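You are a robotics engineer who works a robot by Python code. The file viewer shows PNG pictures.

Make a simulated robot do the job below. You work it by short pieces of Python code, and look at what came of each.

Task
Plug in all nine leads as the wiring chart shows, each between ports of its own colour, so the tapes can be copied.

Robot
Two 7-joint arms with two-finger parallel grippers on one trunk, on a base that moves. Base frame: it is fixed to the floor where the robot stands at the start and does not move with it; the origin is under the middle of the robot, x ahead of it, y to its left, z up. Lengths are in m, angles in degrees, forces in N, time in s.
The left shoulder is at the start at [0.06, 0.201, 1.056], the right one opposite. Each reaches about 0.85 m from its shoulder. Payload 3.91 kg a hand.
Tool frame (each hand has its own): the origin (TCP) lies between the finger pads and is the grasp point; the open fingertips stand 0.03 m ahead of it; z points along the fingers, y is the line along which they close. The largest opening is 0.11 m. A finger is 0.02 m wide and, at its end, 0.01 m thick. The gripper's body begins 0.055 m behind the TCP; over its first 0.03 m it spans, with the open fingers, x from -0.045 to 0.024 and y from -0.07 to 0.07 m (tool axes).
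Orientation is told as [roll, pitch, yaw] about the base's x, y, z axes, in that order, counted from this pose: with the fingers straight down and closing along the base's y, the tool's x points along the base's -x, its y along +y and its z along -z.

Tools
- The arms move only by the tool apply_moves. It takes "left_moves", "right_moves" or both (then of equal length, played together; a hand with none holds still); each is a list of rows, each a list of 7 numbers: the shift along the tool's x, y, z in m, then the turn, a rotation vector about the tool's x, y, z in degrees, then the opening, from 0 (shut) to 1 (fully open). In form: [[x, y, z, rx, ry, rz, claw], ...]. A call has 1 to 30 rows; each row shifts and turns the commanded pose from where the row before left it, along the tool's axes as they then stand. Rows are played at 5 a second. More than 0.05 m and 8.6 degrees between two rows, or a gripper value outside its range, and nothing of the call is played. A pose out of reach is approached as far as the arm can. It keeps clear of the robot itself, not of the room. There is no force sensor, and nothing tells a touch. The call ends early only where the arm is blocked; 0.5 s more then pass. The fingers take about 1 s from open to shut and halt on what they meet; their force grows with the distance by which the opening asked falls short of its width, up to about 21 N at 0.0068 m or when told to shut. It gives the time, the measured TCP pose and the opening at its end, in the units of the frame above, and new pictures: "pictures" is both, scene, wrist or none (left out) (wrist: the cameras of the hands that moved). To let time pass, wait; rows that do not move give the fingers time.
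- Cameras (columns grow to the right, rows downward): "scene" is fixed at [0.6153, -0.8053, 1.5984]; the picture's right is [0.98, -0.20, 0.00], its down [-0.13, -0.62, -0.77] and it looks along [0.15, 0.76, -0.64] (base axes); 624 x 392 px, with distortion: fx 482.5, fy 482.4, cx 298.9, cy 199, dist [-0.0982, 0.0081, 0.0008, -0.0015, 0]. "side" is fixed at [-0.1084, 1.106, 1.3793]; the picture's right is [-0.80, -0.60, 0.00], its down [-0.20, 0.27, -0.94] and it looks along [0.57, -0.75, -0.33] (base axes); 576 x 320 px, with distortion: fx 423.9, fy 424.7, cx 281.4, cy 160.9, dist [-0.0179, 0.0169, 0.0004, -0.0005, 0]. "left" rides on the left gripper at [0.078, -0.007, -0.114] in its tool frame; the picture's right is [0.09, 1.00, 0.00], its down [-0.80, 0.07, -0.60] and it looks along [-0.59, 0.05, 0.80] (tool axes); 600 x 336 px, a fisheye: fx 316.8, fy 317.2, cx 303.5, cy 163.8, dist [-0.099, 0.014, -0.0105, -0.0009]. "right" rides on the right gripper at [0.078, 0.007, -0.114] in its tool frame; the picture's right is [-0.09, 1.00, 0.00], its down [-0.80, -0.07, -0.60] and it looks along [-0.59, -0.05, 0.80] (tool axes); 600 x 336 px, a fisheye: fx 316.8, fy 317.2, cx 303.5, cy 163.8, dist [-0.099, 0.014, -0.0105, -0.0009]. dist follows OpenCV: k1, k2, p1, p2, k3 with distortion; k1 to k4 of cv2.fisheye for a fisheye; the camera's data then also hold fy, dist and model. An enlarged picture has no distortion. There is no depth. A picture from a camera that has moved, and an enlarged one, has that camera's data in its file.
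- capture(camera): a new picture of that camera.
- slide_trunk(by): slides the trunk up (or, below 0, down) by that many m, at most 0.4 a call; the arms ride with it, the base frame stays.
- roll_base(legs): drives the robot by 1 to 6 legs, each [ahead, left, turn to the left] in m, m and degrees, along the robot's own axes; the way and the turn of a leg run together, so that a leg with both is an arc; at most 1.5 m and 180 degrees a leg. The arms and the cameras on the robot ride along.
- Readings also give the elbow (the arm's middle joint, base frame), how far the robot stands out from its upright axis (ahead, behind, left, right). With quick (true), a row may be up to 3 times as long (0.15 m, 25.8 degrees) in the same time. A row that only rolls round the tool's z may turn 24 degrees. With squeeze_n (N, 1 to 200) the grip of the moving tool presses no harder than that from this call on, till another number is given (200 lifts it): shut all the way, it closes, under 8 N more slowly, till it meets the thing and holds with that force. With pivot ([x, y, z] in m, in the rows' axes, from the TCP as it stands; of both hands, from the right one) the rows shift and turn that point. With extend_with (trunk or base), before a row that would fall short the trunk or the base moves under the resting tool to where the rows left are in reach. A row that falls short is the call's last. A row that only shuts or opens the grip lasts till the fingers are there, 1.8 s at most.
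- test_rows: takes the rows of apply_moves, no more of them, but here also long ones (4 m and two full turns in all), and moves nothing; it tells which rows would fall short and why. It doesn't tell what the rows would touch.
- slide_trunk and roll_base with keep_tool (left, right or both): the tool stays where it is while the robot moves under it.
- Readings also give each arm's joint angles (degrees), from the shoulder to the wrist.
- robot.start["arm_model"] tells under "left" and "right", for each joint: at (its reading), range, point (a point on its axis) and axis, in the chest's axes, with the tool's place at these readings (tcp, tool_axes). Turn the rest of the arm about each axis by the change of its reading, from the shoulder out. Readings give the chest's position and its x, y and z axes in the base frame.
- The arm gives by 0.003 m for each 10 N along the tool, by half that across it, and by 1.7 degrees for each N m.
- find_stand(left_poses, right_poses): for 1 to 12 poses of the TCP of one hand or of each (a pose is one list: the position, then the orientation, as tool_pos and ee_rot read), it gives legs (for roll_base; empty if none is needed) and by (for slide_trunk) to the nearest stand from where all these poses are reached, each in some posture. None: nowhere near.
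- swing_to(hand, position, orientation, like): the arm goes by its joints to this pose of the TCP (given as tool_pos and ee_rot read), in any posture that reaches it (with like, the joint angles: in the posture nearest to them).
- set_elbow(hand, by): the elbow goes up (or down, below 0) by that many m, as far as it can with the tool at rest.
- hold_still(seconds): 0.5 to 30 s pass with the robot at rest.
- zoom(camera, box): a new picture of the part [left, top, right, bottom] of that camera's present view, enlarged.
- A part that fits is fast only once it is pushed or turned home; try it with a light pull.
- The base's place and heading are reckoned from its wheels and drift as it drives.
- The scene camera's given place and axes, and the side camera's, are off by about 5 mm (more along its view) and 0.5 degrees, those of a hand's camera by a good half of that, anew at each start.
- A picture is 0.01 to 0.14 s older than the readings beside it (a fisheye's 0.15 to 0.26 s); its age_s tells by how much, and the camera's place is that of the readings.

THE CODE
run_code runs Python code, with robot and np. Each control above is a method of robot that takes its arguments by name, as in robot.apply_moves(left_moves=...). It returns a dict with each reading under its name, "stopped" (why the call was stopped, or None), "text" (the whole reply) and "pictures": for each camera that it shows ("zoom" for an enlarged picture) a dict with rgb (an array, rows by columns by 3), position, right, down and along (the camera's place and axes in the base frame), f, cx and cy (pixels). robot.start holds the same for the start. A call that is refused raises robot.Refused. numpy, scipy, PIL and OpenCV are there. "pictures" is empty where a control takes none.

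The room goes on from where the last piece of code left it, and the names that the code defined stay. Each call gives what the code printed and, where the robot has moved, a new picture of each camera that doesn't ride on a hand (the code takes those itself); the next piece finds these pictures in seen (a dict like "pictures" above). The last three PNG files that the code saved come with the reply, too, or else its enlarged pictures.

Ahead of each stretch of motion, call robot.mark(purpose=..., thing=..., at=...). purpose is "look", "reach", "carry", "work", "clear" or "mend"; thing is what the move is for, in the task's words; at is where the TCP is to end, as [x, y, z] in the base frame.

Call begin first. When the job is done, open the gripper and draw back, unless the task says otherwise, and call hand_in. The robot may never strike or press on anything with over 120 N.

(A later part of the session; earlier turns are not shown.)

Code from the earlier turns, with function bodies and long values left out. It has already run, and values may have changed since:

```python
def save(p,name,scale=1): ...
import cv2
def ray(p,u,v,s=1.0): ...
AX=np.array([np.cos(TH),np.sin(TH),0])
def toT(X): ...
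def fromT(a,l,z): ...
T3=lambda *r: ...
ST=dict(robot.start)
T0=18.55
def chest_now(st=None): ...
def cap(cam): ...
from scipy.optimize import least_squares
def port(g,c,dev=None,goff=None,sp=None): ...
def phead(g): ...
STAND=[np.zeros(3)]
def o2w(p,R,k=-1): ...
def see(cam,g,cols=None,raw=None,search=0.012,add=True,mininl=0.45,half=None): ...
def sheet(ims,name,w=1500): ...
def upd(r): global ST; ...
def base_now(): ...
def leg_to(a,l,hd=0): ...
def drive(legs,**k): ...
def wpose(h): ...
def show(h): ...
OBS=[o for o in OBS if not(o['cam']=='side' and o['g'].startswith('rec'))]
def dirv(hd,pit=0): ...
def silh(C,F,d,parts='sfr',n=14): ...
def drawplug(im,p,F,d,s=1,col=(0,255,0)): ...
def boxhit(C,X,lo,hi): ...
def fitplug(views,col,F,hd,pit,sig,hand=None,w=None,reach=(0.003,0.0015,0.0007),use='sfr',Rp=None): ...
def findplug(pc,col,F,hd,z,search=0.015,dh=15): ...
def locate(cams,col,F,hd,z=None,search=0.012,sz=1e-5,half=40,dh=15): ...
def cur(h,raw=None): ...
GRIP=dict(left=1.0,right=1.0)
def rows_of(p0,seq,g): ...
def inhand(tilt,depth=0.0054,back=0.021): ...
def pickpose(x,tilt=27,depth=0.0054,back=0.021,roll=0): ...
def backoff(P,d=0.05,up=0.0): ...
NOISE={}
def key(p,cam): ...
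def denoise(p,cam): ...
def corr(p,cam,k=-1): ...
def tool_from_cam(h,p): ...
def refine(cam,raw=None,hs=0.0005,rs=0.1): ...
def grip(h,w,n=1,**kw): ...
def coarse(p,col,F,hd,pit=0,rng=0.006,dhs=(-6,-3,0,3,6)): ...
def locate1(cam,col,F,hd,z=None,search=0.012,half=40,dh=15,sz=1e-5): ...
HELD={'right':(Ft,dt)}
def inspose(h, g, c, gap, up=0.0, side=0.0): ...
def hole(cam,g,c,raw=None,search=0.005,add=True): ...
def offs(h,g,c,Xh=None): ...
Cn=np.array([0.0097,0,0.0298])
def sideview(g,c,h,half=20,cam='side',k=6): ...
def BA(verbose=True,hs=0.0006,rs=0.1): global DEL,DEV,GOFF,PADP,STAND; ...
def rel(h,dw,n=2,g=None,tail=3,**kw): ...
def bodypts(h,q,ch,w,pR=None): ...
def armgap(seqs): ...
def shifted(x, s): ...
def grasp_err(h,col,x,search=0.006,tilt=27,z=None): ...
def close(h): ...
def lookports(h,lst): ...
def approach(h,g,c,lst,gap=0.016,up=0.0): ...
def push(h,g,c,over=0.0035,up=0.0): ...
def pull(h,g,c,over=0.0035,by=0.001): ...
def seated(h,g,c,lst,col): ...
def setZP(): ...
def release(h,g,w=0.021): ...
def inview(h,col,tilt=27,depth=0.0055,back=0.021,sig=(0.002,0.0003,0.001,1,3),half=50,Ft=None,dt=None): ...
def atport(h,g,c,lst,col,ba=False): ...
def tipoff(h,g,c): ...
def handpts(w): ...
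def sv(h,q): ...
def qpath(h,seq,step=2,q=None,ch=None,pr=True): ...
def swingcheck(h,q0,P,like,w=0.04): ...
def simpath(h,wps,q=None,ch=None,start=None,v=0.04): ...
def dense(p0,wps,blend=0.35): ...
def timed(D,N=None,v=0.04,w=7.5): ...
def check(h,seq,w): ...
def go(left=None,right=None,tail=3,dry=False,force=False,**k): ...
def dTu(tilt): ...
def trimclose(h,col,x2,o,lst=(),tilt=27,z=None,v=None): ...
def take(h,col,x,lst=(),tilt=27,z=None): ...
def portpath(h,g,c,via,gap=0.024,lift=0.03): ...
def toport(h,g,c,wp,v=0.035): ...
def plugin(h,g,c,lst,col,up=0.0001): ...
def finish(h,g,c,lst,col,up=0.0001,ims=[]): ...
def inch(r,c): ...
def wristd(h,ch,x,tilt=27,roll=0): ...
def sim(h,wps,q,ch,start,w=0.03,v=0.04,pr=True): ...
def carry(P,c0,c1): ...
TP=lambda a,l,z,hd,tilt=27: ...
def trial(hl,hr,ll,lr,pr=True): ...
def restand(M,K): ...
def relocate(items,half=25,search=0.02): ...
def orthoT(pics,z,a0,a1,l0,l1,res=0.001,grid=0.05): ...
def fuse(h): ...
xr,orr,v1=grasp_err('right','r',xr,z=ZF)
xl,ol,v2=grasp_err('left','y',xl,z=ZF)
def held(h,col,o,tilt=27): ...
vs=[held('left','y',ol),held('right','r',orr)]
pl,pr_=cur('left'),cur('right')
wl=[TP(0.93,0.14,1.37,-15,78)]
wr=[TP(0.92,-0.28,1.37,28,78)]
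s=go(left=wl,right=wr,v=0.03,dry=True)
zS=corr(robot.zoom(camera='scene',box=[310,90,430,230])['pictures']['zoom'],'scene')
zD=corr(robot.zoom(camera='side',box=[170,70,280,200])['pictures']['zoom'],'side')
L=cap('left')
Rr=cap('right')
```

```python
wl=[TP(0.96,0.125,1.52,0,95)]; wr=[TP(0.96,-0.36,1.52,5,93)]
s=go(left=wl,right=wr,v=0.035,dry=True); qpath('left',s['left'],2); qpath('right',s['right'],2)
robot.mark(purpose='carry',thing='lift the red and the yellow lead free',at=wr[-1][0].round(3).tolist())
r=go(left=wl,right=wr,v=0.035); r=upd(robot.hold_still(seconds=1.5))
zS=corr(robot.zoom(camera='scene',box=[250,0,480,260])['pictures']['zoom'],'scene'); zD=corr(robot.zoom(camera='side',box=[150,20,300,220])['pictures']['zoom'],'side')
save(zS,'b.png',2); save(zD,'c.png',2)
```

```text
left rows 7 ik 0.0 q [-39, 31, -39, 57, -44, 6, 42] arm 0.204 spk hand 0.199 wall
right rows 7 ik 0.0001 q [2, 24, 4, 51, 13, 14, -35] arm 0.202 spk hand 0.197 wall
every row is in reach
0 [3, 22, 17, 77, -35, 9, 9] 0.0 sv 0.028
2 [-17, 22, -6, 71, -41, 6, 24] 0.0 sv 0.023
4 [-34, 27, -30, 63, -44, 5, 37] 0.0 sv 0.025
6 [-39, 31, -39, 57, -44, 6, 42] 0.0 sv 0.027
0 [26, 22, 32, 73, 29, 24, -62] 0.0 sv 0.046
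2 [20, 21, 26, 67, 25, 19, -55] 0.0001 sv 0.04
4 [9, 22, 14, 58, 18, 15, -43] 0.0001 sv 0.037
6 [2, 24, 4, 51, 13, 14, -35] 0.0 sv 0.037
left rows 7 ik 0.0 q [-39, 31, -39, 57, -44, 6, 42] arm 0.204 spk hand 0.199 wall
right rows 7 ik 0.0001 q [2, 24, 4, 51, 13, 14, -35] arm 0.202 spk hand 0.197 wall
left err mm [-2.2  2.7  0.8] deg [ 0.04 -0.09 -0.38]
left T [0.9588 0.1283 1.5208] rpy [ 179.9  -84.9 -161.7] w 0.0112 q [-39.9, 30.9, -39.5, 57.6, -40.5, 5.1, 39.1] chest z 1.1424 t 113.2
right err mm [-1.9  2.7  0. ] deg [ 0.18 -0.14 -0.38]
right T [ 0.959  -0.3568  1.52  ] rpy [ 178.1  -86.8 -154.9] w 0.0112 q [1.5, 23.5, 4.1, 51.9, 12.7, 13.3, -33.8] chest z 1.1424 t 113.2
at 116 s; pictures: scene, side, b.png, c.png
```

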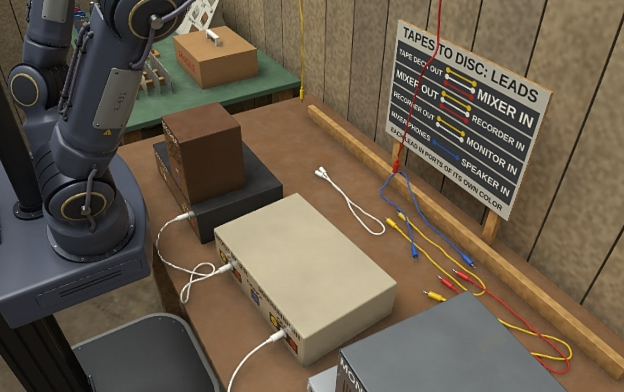

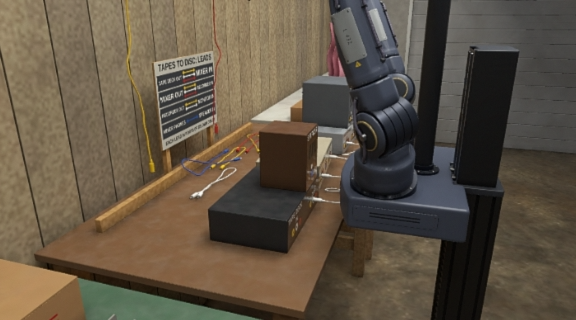

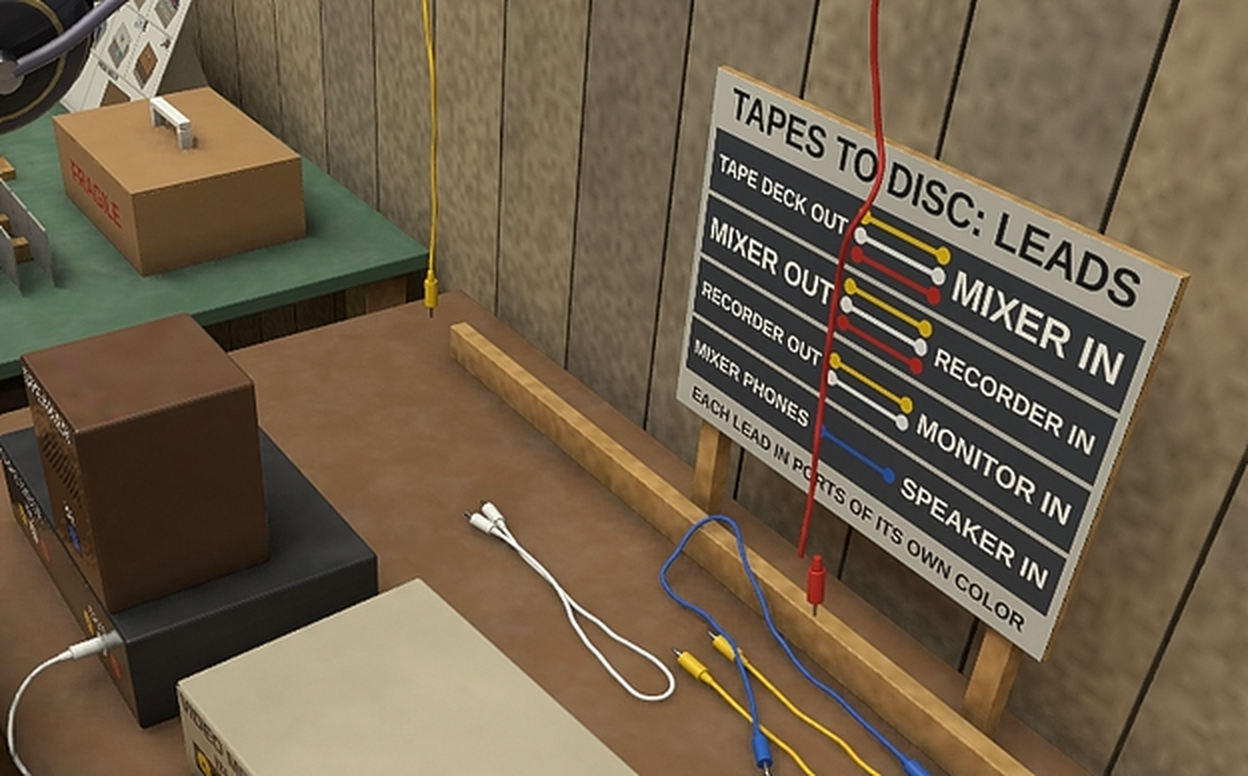

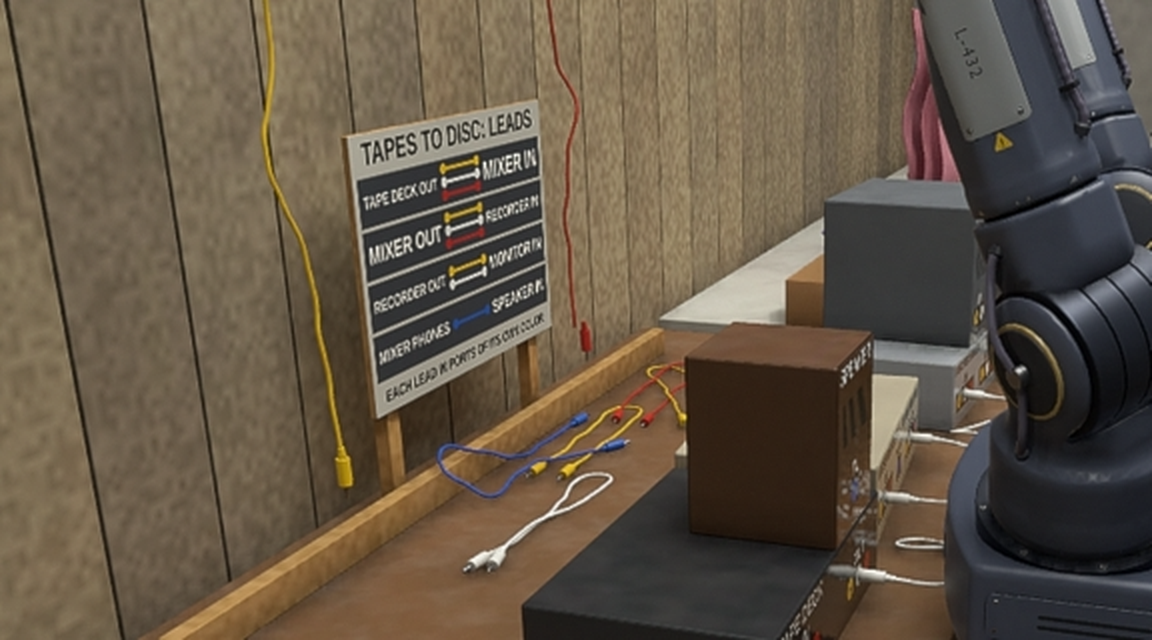

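```python
print(T3(ray(zS,431,317,2),ray(zD,346,490,2)),T3(ray(zS,815,616,2),ray(zD,587,358,2)))
robot.mark(purpose='carry',thing='red and yellow lead to the front of the devices',at=fromT(0.70,-0.36,1.52).round(3).tolist())
r=drive([leg_to(0.0,-0.05)])
import time
frames=[]
for i in range(4):
    r=upd(robot.hold_still(seconds=0.5)); a=robot.zoom(camera='scene',box=[130,40,400,330])['pictures']['zoom']; frames.append(a['rgb'][:,130:500]); print(ST['time_s'])
sheet(frames,'a.png',1600); show('left'); show('right')
```

```text
(array([0.9544, 0.1151, 0.9388]), [0.0037, 0.0037]) (array([ 0.9697, -0.4164,  0.9241]), [0.0031, 0.0031])
base [-0.0032 -0.0459  0.    ] -0.38 t 118.3
119.1
120.0
121.0
121.9
left T [0.7061 0.1176 1.5193] rpy [ 180.   -84.9 -162.6] w 0.0112 q [-40.1, 30.9, -39.9, 57.7, -40.5, 5.1, 39.3] chest z 1.1422 t 121.9
right T [ 0.6989 -0.3675  1.522 ] rpy [ 177.4  -86.9 -154.8] w 0.0112 q [1.2, 23.5, 3.6, 51.6, 12.5, 13.6, -33.4] chest z 1.1422 t 121.9
at 122 s; pictures: scene, side, a.png
```

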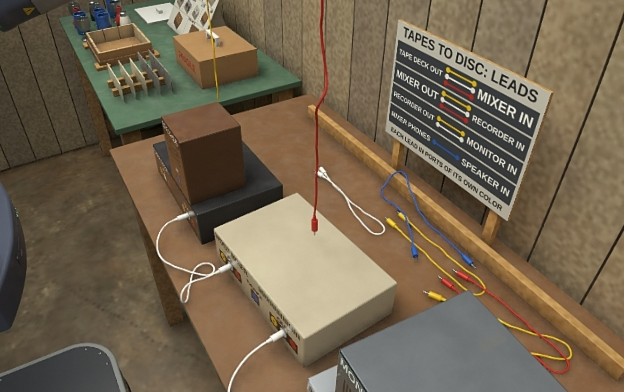

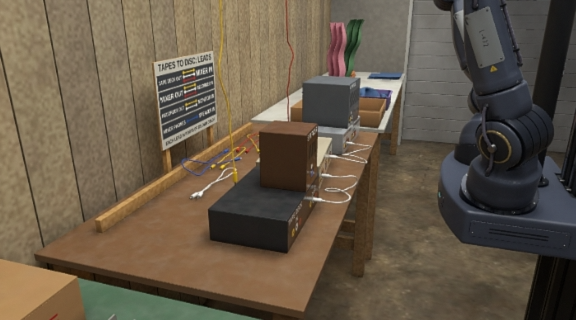

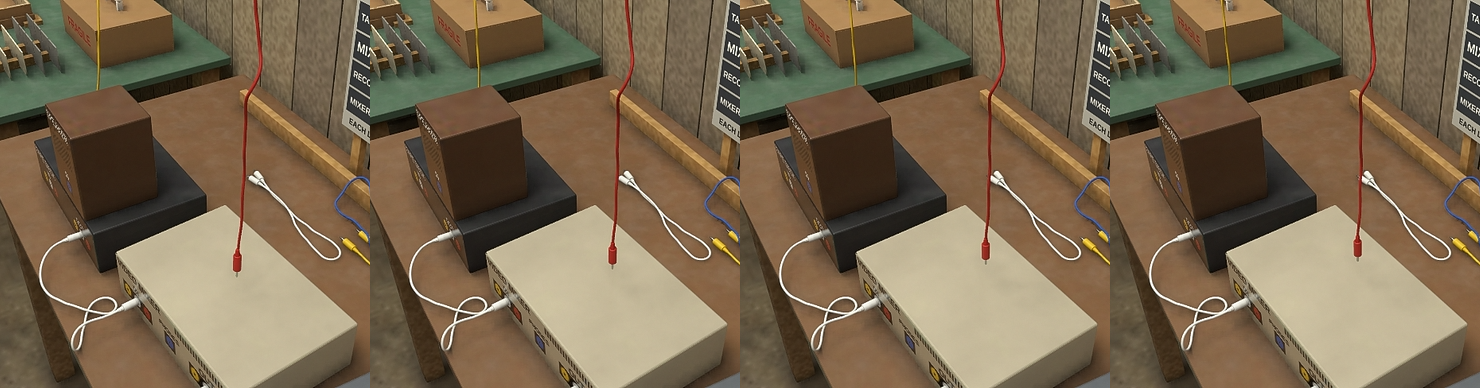

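```python
pl,pr_=cur('left'),cur('right'); c2=o2w(*chest_now())
def pre(h,g,c,back=0.05,up=0.035):
    P=inspose(h,g,c,0.024); return (P[0]-back*dirv(phead(g))+[0,0,up],P[1])
for t1,t2 in((80,50),(70,45),(88,62)):
    wl=[TP(0.69,0.13,1.45,0,t1),TP(0.60,0.13,1.31,0,t2),TP(0.49,0.11,1.10,0,30),pre('left','deck_out','y')]
    wr=[TP(0.68,-0.39,1.45,0,t1),TP(0.60,-0.39,1.31,0,t2),TP(0.50,-0.38,1.10,2,30),pre('right','mix_in','r')]
    sim('left',wl+[inspose('left','deck_out','y',0.024)],ST['left_joint angles'],c2,pl); sim('right',wr+[inspose('right','mix_in','r',0.024)],ST['right_joint angles'],c2,pr_)
```

```text
left q [-54, 73, -36, 107, -32, -4, 71] err 0.0 minsv 0.028 endsv 0.062 dq 3.9 N 22 arm 0.059 spk hand 0.037 spk
right q [3, 50, -15, 111, -3, -11, -17] err 0.0 minsv 0.037 endsv 0.064 dq 3.5 N 21 arm 0.081 mix hand 0.041 mix
left q [-54, 73, -37, 107, -39, -5, 79] err 0.0 minsv 0.029 endsv 0.054 dq 4.8 N 23 arm 0.059 spk hand 0.037 spk
right q [3, 50, -15, 111, -4, -11, -16] err 0.0 minsv 0.038 endsv 0.064 dq 3.8 N 22 arm 0.081 mix hand 0.041 mix
left q [-53, 72, -35, 107, -19, -4, 57] err 0.0 minsv 0.028 endsv 0.075 dq 4.9 N 22 arm 0.059 spk hand 0.037 spk
right q [4, 50, -14, 111, -3, -11, -17] err 0.0 minsv 0.025 endsv 0.064 dq 4.6 N 21 arm 0.081 mix hand 0.041 mix
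at 123 s; pictures: none, as the robot has not moved
```

```python
wl=[TP(0.69,0.13,1.45,0,84),TP(0.60,0.13,1.31,0,55),TP(0.49,0.11,1.10,0,30),pre('left','deck_out','y')]
wr=[TP(0.68,-0.39,1.45,0,80),TP(0.60,-0.39,1.31,0,50),TP(0.50,-0.38,1.10,2,30),pre('right','mix_in','r')]
s=go(left=wl,right=wr,v=0.035,dry=True); g_=armgap(s); assert g_>0.03
robot.mark(purpose='carry',thing='yellow lead to tape deck OUT, red lead to mixer IN',at=wr[-1][0].round(3).tolist())
r=go(left=wl,right=wr,v=0.035)
L=cap('left');Rr=cap('right'); sheet([cv2.resize(x['rgb'],None,fx=1.4,fy=1.4) for x in (L,Rr)],'a.png',1700)
save(robot.zoom(camera='scene',box=[110,120,400,380])['pictures']['zoom'],'b.png',1.8); save(robot.zoom(camera='side',box=[190,130,390,270])['pictures']['zoom'],'c.png',1.8)
```

```text
left rows 23 ik 0.0 q [-63, 67, -38, 117, -26, -5, 68] arm 0.088 spk hand 0.055 spk
right rows 23 ik 0.0 q [3, 41, -16, 123, -4, -13, -19] arm 0.142 mix hand 0.09 mix
every row is in reach
arm gap 0.131
left rows 23 ik 0.0 q [-63, 67, -38, 117, -26, -5, 68] arm 0.088 spk hand 0.055 spk
right rows 23 ik 0.0 q [3, 41, -16, 123, -4, -13, -19] arm 0.142 mix hand 0.09 mix
left err mm [-0.6 -1.5 -1.8] deg [-0.03  0.08 -0.13]
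left T [ 0.4247 -0.0396  0.8954] rpy [  0.  -26.8  18.2] w 0.0112 q [-62.7, 67.2, -38.2, 117.3, -23.0, -5.3, 65.8] chest z 1.1413 t 129.3
right err mm [-2.  -0.2  0.7] deg [ 0.15  0.1  -0.11]
right T [ 0.447  -0.3135  0.8975] rpy [  0.2 -27.3  23.1] w 0.0112 q [2.2, 40.3, -16.8, 123.1, -6.2, -13.0, -15.7] chest z 1.1413 t 129.3
at 129 s; pictures: scene, side, a.png, b.png, c.png
```

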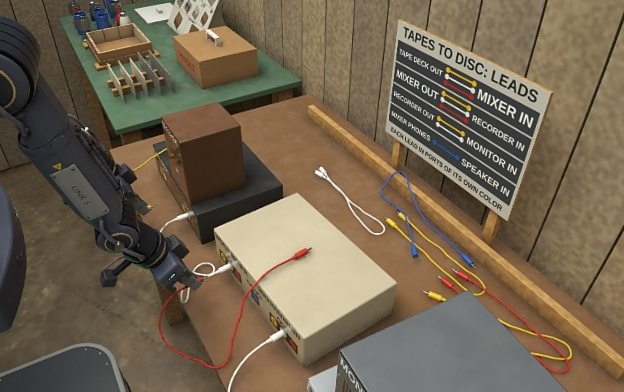

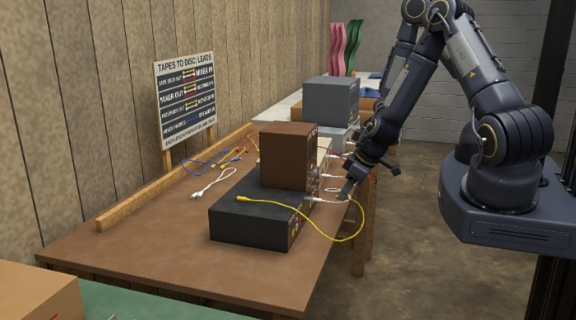

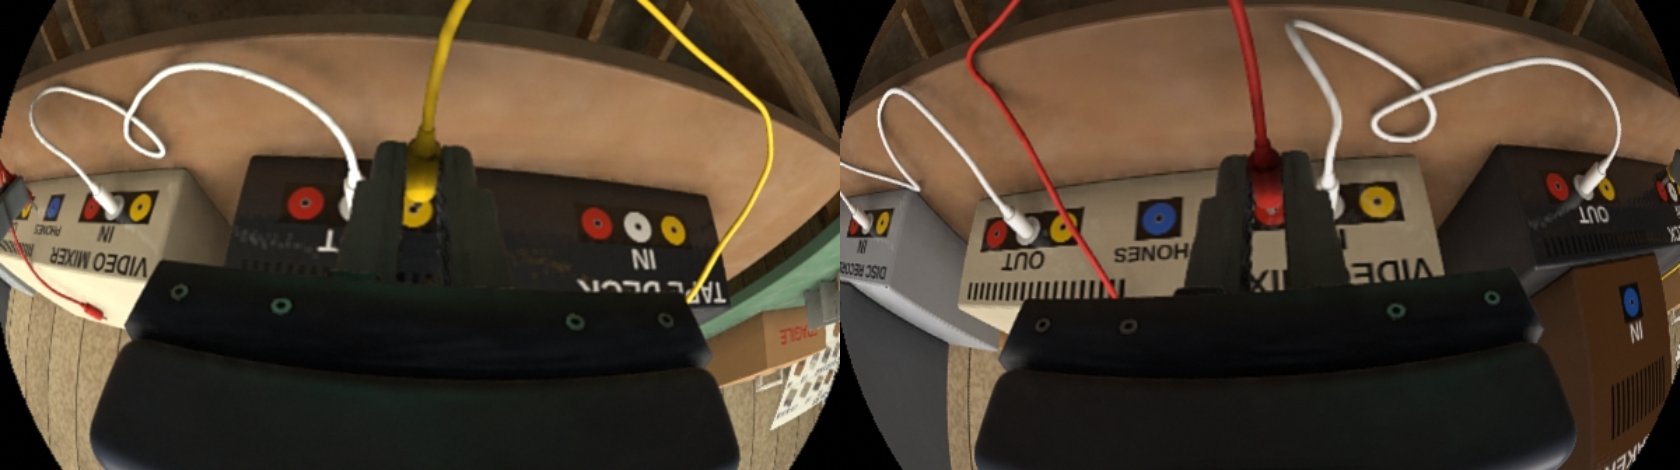

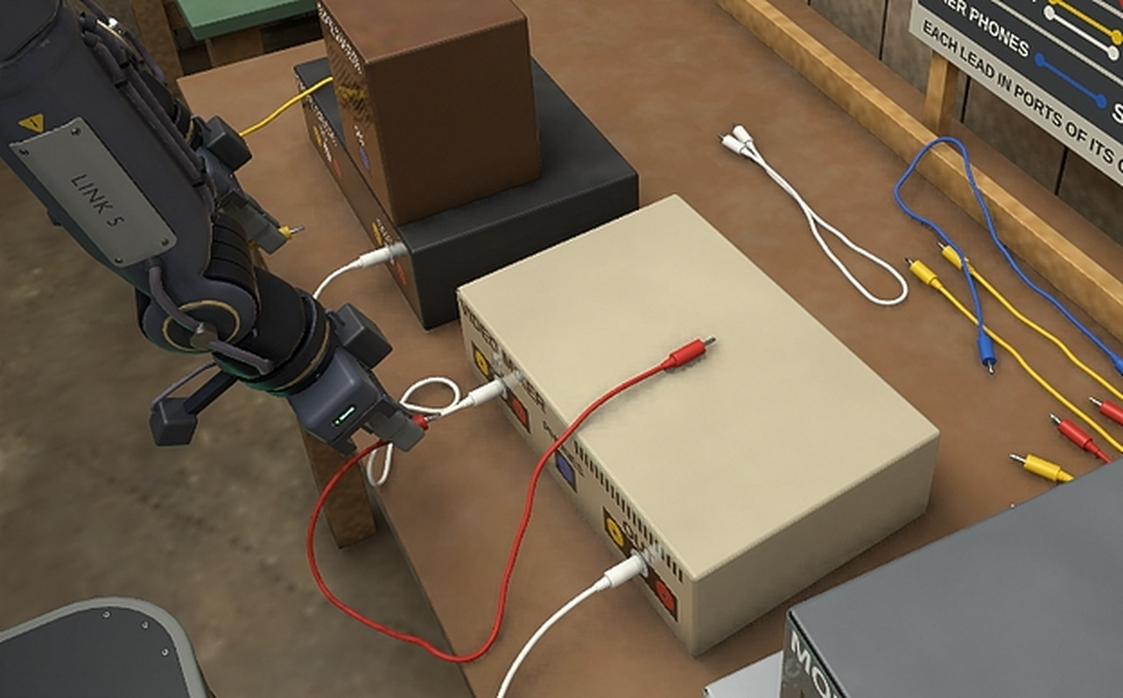

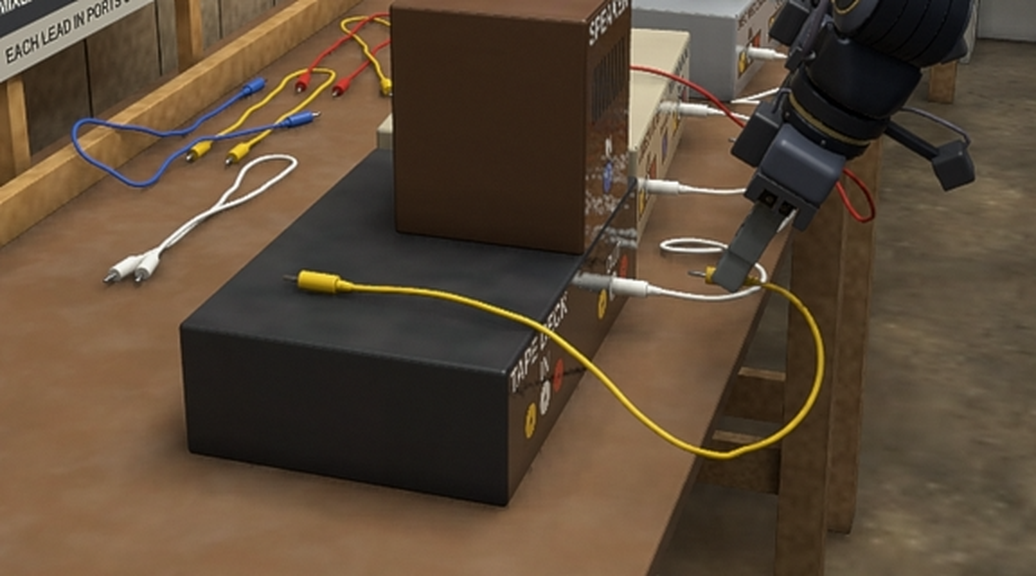

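```python
def standfit():
    k=len(STAND)-1; O=[o for o in OBS if o['k']==k and o['cam'] in('left','right')]; pics=sorted({o['pic'] for o in O}); s0=STAND[-1].copy(); X=np.array([port(o['g'],o['c']) for o in O]); XY=np.array([o['xy'] for o in O]); sg=np.array([0.0005/o['q']**1.5 for o in O])[:,None]
    def f(x):
        STAND[-1]=x[:3]; e=np.zeros((len(O),2))
        for i,p in enumerate(pics):
            NOISE[p]=x[3+6*i:9+6*i]; m=np.array([o['pic']==p for o in O]); c=corr([o for o in O if o['pic']==p][0]['m'],p[0]); Y=X[m]-c['position']; e[m]=np.c_[Y@c['right'],Y@c['down']]/(Y@c['along'])[:,None]-XY[m]
        N=x[3:].reshape(-1,6); return np.r_[(e/sg).ravel(),N[:,:3].ravel()/0.0006,N[:,3:].ravel()/np.radians(0.1),(x[:3]-s0)/0.015]
    r=least_squares(f,np.r_[s0,np.zeros(6*len(pics))],x_scale=1e-3,loss='soft_l1',f_scale=3); f(r.x); p,h=base_now(); print('stand',r.x[:3],'cost',round(r.cost,1),'n',len(O),'base',toT(p),round(h-T0,2))
for h,lst in(('left',[('deck_in',None),('deck_out','r'),('mix_in','y')]),('right',[('mix_ph',None),('mix_in','y'),('deck_out','r'),('mix_out','r'),('spk_in',None)])):
    raw=cap(h); ims=[see(h,g,c,raw=raw,search=0.014,mininl=0.7) for g,c in lst]
standfit()
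for h,c in(('left','y'),('right','r')):
    Ft,dt,v=inview(h,c,Ft=HELD[h][0],dt=HELD[h][1],sig=(0.002,0.0003,0.0003,1,2)); HELD[h]=(Ft,dt)
Il=inspose('left','deck_out','y',0.024); Ir=inspose('right','mix_in','r',0.024)
robot.mark(purpose='carry',thing='yellow lead to tape deck OUT, red lead to mixer IN',at=Ir[0].round(3).tolist())
r=go(left=[(Il[0]-0.015*dirv(phead('deck_out'))+[0,0,0.006],Il[1]),Il],right=[(Ir[0]-0.015*dirv(phead('mix_in'))+[0,0,0.006],Ir[1]),Ir],v=0.025)
LL=[('deck_in',None),('deck_out','r'),('mix_in','y')]; LR=[('mix_ph',None),('mix_in','y'),('deck_out','r'),('mix_out','r')]
i1=atport('left','deck_out','y',LL,'y'); i2=atport('right','mix_in','r',LR,'r')
sheet(i1[1:]+[sideview('deck_out','y','left',25,k=4)]+i2[1:]+[sideview('mix_in','r','right',50,'scene',k=4)],'a.png',1700)
```

```text
left deck_in [('y', 1.21, 0.66, 11.04, 1.0), ('w', 1.01, 0.72, 11.03, 1.0), ('r', 0.77, 0.81, 11.0, 1.0)]
left deck_out [('r', -1.11, 1.34, 10.95, 1.0)]
left mix_in [('y', -3.52, 1.78, 10.89, 1.0)]
right mix_ph [('b', 0.68, 0.24, 10.98, 1.0)]
right mix_in [('y', 1.74, -0.09, 10.99, 1.0)]
right deck_out [('r', 2.4, -0.34, 11.02, 1.0)]
right mix_out [('r', -0.95, 0.61, 10.93, 0.93)]
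right spk_in [('b', 2.4, -0.98, 11.09, 1.0)]
stand [ 0.0017 -0.0034 -0.0037] cost 4.4 n 10 base [-0.0048 -0.0436  0.    ] -0.56
left in hand: dF(along,side,up) mm [-0.41  0.09  0.1 ] dyaw 0.65 dpitch 2.04 [29]
right in hand: dF(along,side,up) mm [-0.13  0.05 -0.11] dyaw 0.14 dpitch -0.19 [39]
left rows 5 ik 0.0001 q [-50, 70, -33, 105, -28, 0, 63] arm 0.054 spk hand 0.033 spk
right rows 5 ik 0.0001 q [3, 50, -15, 111, -5, -10, -14] arm 0.081 mix hand 0.041 mix
left err mm [ 0.7 -0.1  0.5] deg [-0.19 -0.01  0.26]
left T [ 0.4776 -0.0386  0.8635] rpy [ -0.2 -24.8  18. ] w 0.0112 q [-50.2, 70.2, -32.8, 105.3, -26.4, -0.5, 62.0] chest z 1.1413 t 131.0
right err mm [-1.  -0.2 -1.5] deg [-0.05 -0.11 -0.09]
right T [ 0.4978 -0.3099  0.8604] rpy [ -0.1 -27.6  23.1] w 0.0112 q [3.2, 49.9, -15.2, 111.0, -5.2, -10.8, -14.5] chest z 1.1413 t 131.0
left deck_out y hole off right,up mm 0.11 -0.91 r 2.27 q 1.0
left deck_in [('y', -0.81, -1.41, 11.22, 1.0), ('w', -0.66, -1.34, 11.18, 1.0), ('r', -0.52, -1.26, 11.18, 1.0)]
left deck_out [('r', 0.38, -0.83, 11.13, 1.0)]
left mix_in [('y', 0.93, -0.41, 11.13, 1.0)]
refine left [0.7  0.19 0.39] [ 0.14  0.01 -0.02] res 0.04
left in hand: dF(along,side,up) mm [ 0.61  0.04 -0.18] dyaw -0.26 dpitch -0.5 [34]
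left tip to port: along -7.9 left -0.39 up 0.7 | yaw -0.13 pitch -0.43
right mix_in r hole off right,up mm 0.36 -1.06 r 2.28 q 1.0
right mix_ph [('b', 0.69, -1.17, 11.12, 1.0)]
right mix_in [('y', -0.13, -1.04, 11.14, 1.0)]
right deck_out [('r', -1.64, -1.22, 11.16, 1.0)]
right mix_out [('r', 1.28, -1.22, 11.09, 0.77)]
refine right [0.77 1.03 0.4 ] [-0.04 -0.06 -0.09] res 0.06
right in hand: dF(along,side,up) mm [ 0.2  -0.07 -0.14] dyaw -0.03 dpitch 0.02 [42]
right tip to port: along -8.71 left -0.14 up -0.58 | yaw -0.05 pitch 0.19
at 131 s; pictures: scene, side, a.png
```

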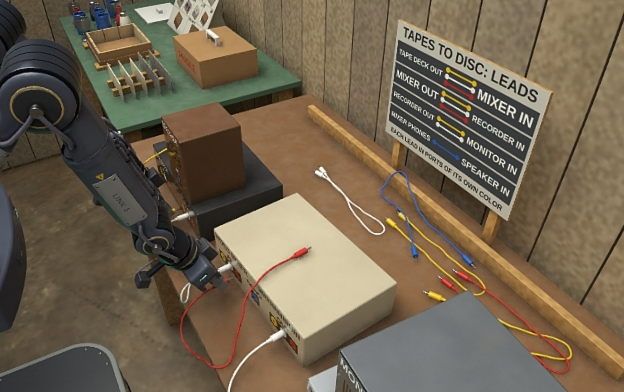

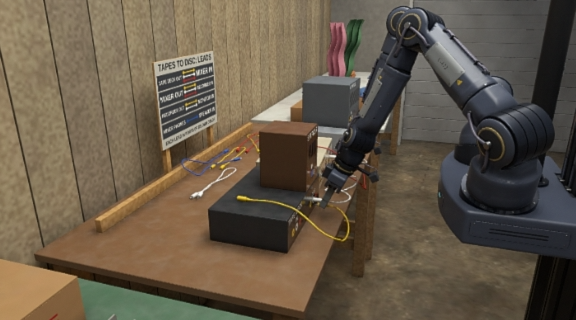

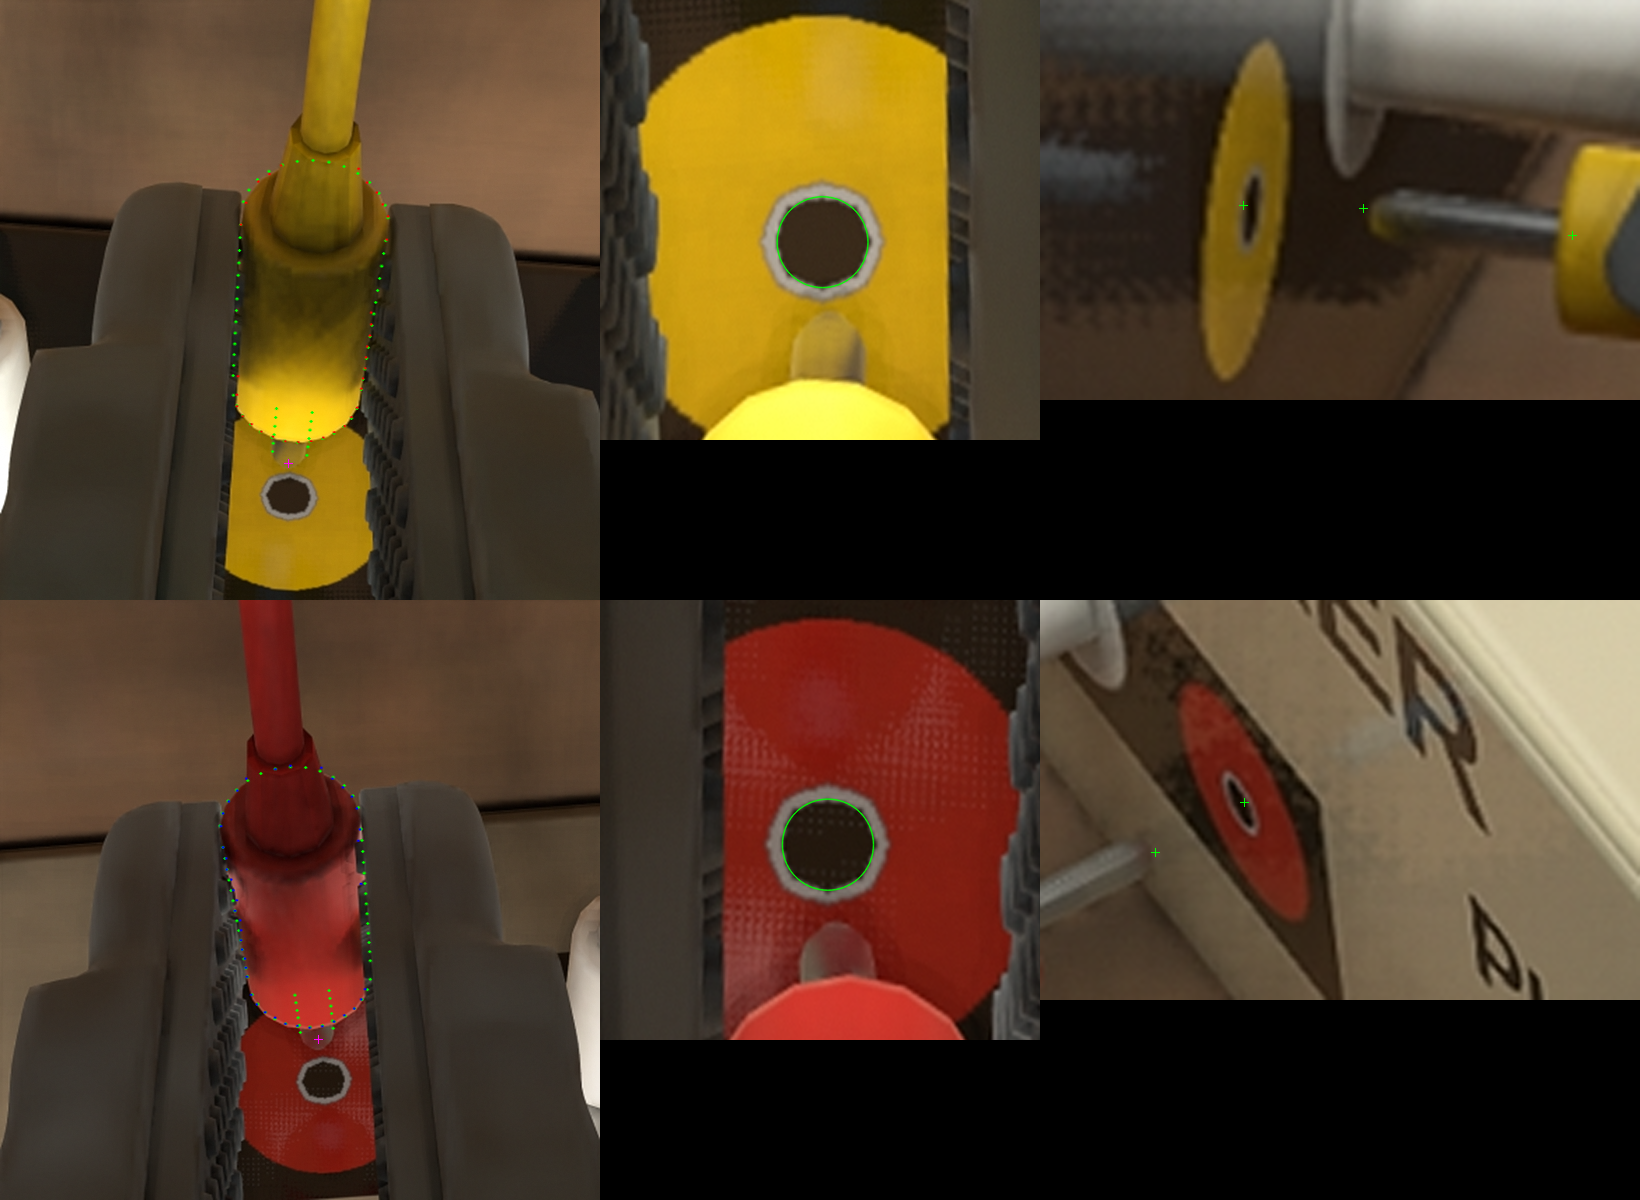

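```python
ok1,i1=plugin('right','mix_in','r',LR,'r'); print(ok1)
i1+=[sideview('mix_in','r','right',50,'scene',k=3)]
i2=[]
if ok1:
    ok2,i2=plugin('left','deck_out','y',LL,'y'); print(ok2); i2+=[sideview('deck_out','y','left',25,k=3)]
sheet([cv2.resize(i,None,fx=0.7,fy=0.7) if i.shape[0]==600 else i for i in i1+i2],'a.png',1800)
```

```text
right rows 2 ik 0.0001 q [3, 50, -15, 110, -5, -10, -14] arm 0.076 mix hand 0.034 mix
right err mm [-1.   0.6 -1. ] deg [-0.05  0.09 -0.07]
right T [ 0.5049 -0.3084  0.861 ] rpy [ -0.1 -27.6  23.1] w 0.0112 q [2.7, 50.3, -15.3, 109.8, -4.9, -9.8, -14.3] chest z 1.1413 t 132.1
right mix_in r hole off right,up mm 0.79 -0.6 r 2.31 q 0.85
right mix_ph [('b', 0.74, -0.53, 11.08, 1.0)]
right mix_in [('y', 0.61, -0.51, 11.08, 1.0)]
right deck_out [('r', -0.06, -0.6, 11.11, 1.0)]
right mix_out [('r', 0.62, -0.5, 11.06, 0.76)]
refine right [-0.18  1.09  0.33] [-0.03 -0.04 -0.1 ] res 0.06
right tip to port: along -2.0 left 0.57 up -0.05 | yaw -0.08 pitch 0.12
right mix_ph [('b', 0.46, -1.74, 11.13, 1.0)]
right mix_in [('y', -0.45, -1.64, 11.13, 1.0)]
right deck_out [('r', -2.12, -1.72, 11.19, 1.0)]
right mix_out [('r', 1.16, -1.82, 11.12, 0.76)]
refine right [0.89 0.7  0.9 ] [-0.05 -0.07 -0.07] res 0.03
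right in hand: dF(along,side,up) mm [ 0.3  -0.01  0.1 ] dyaw -0.18 dpitch 0.5 [37]
right SEAT -5.05 (home ~ +0.1, short ~ -2) | along -3.47 left -0.11 up -0.95 pitch -0.22
NOT HOME
False
at 134 s; pictures: scene, side, a.png
```

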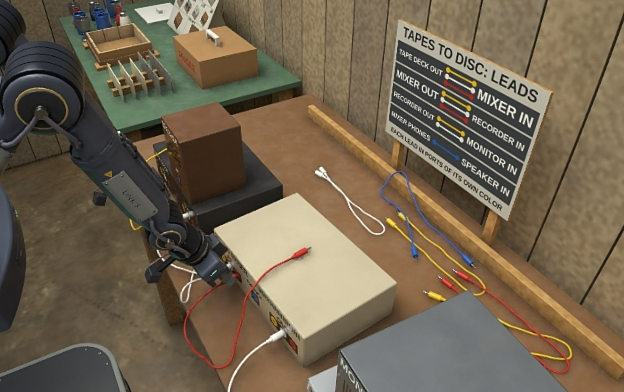

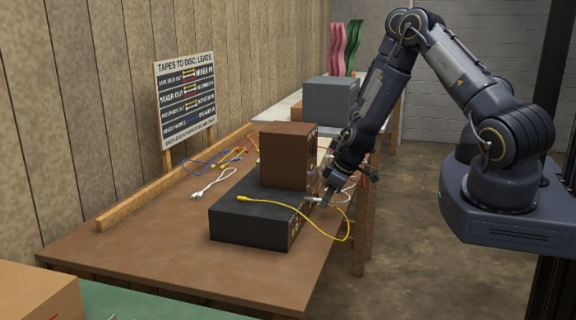

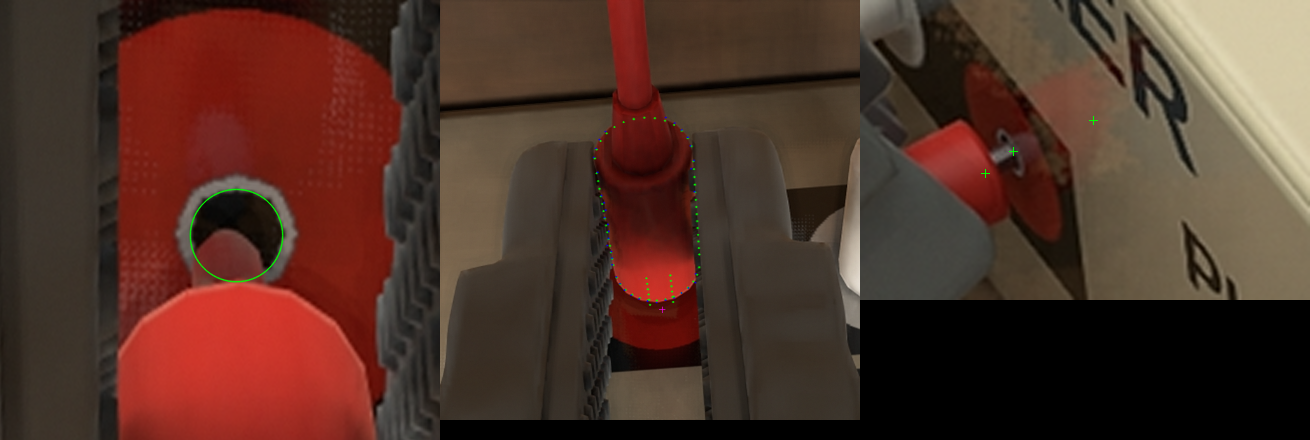

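```python
dI=dirv(phead('mix_in')); p,R=cur('right')
robot.mark(purpose='mend',thing='red plug stuck short in mixer IN: ease off and centre',at=p.round(3).tolist())
r=rel('right',-0.0075*dI+[0,0,0.0007],2); show('right')
gap,v=seated('right','mix_in','r',LR,'r')
sheet([v,sideview('mix_in','r','right',50,'scene',k=6),sideview('mix_in','r','right',25,k=4)],'a.png',1700)
```

```text
right T [ 0.5179 -0.3089  0.862 ] rpy [ -0.  -27.8  23.2] w 0.0112 q [2.7, 51.0, -15.0, 107.4, -4.9, -8.2, -14.2] chest z 1.1423 t 134.9
right mix_ph [('b', 0.95, -0.79, 11.14, 1.0)]
right mix_in [('y', 0.33, -0.68, 11.11, 1.0)]
right deck_out [('r', -0.72, -0.7, 11.13, 1.0)]
right mix_out [('r', 1.56, -0.89, 11.11, 0.75)]
refine right [0.43 1.03 0.22] [-0.04 -0.04 -0.03] res 0.04
right in hand: dF(along,side,up) mm [ 0.04  0.01 -0.08] dyaw 0.04 dpitch -0.14 [38]
right SEAT -3.68 (home ~ +0.1, short ~ -2) | along -3.78 left -0.1 up 0.06 pitch 0.11
at 135 s; pictures: scene, side, a.png
```

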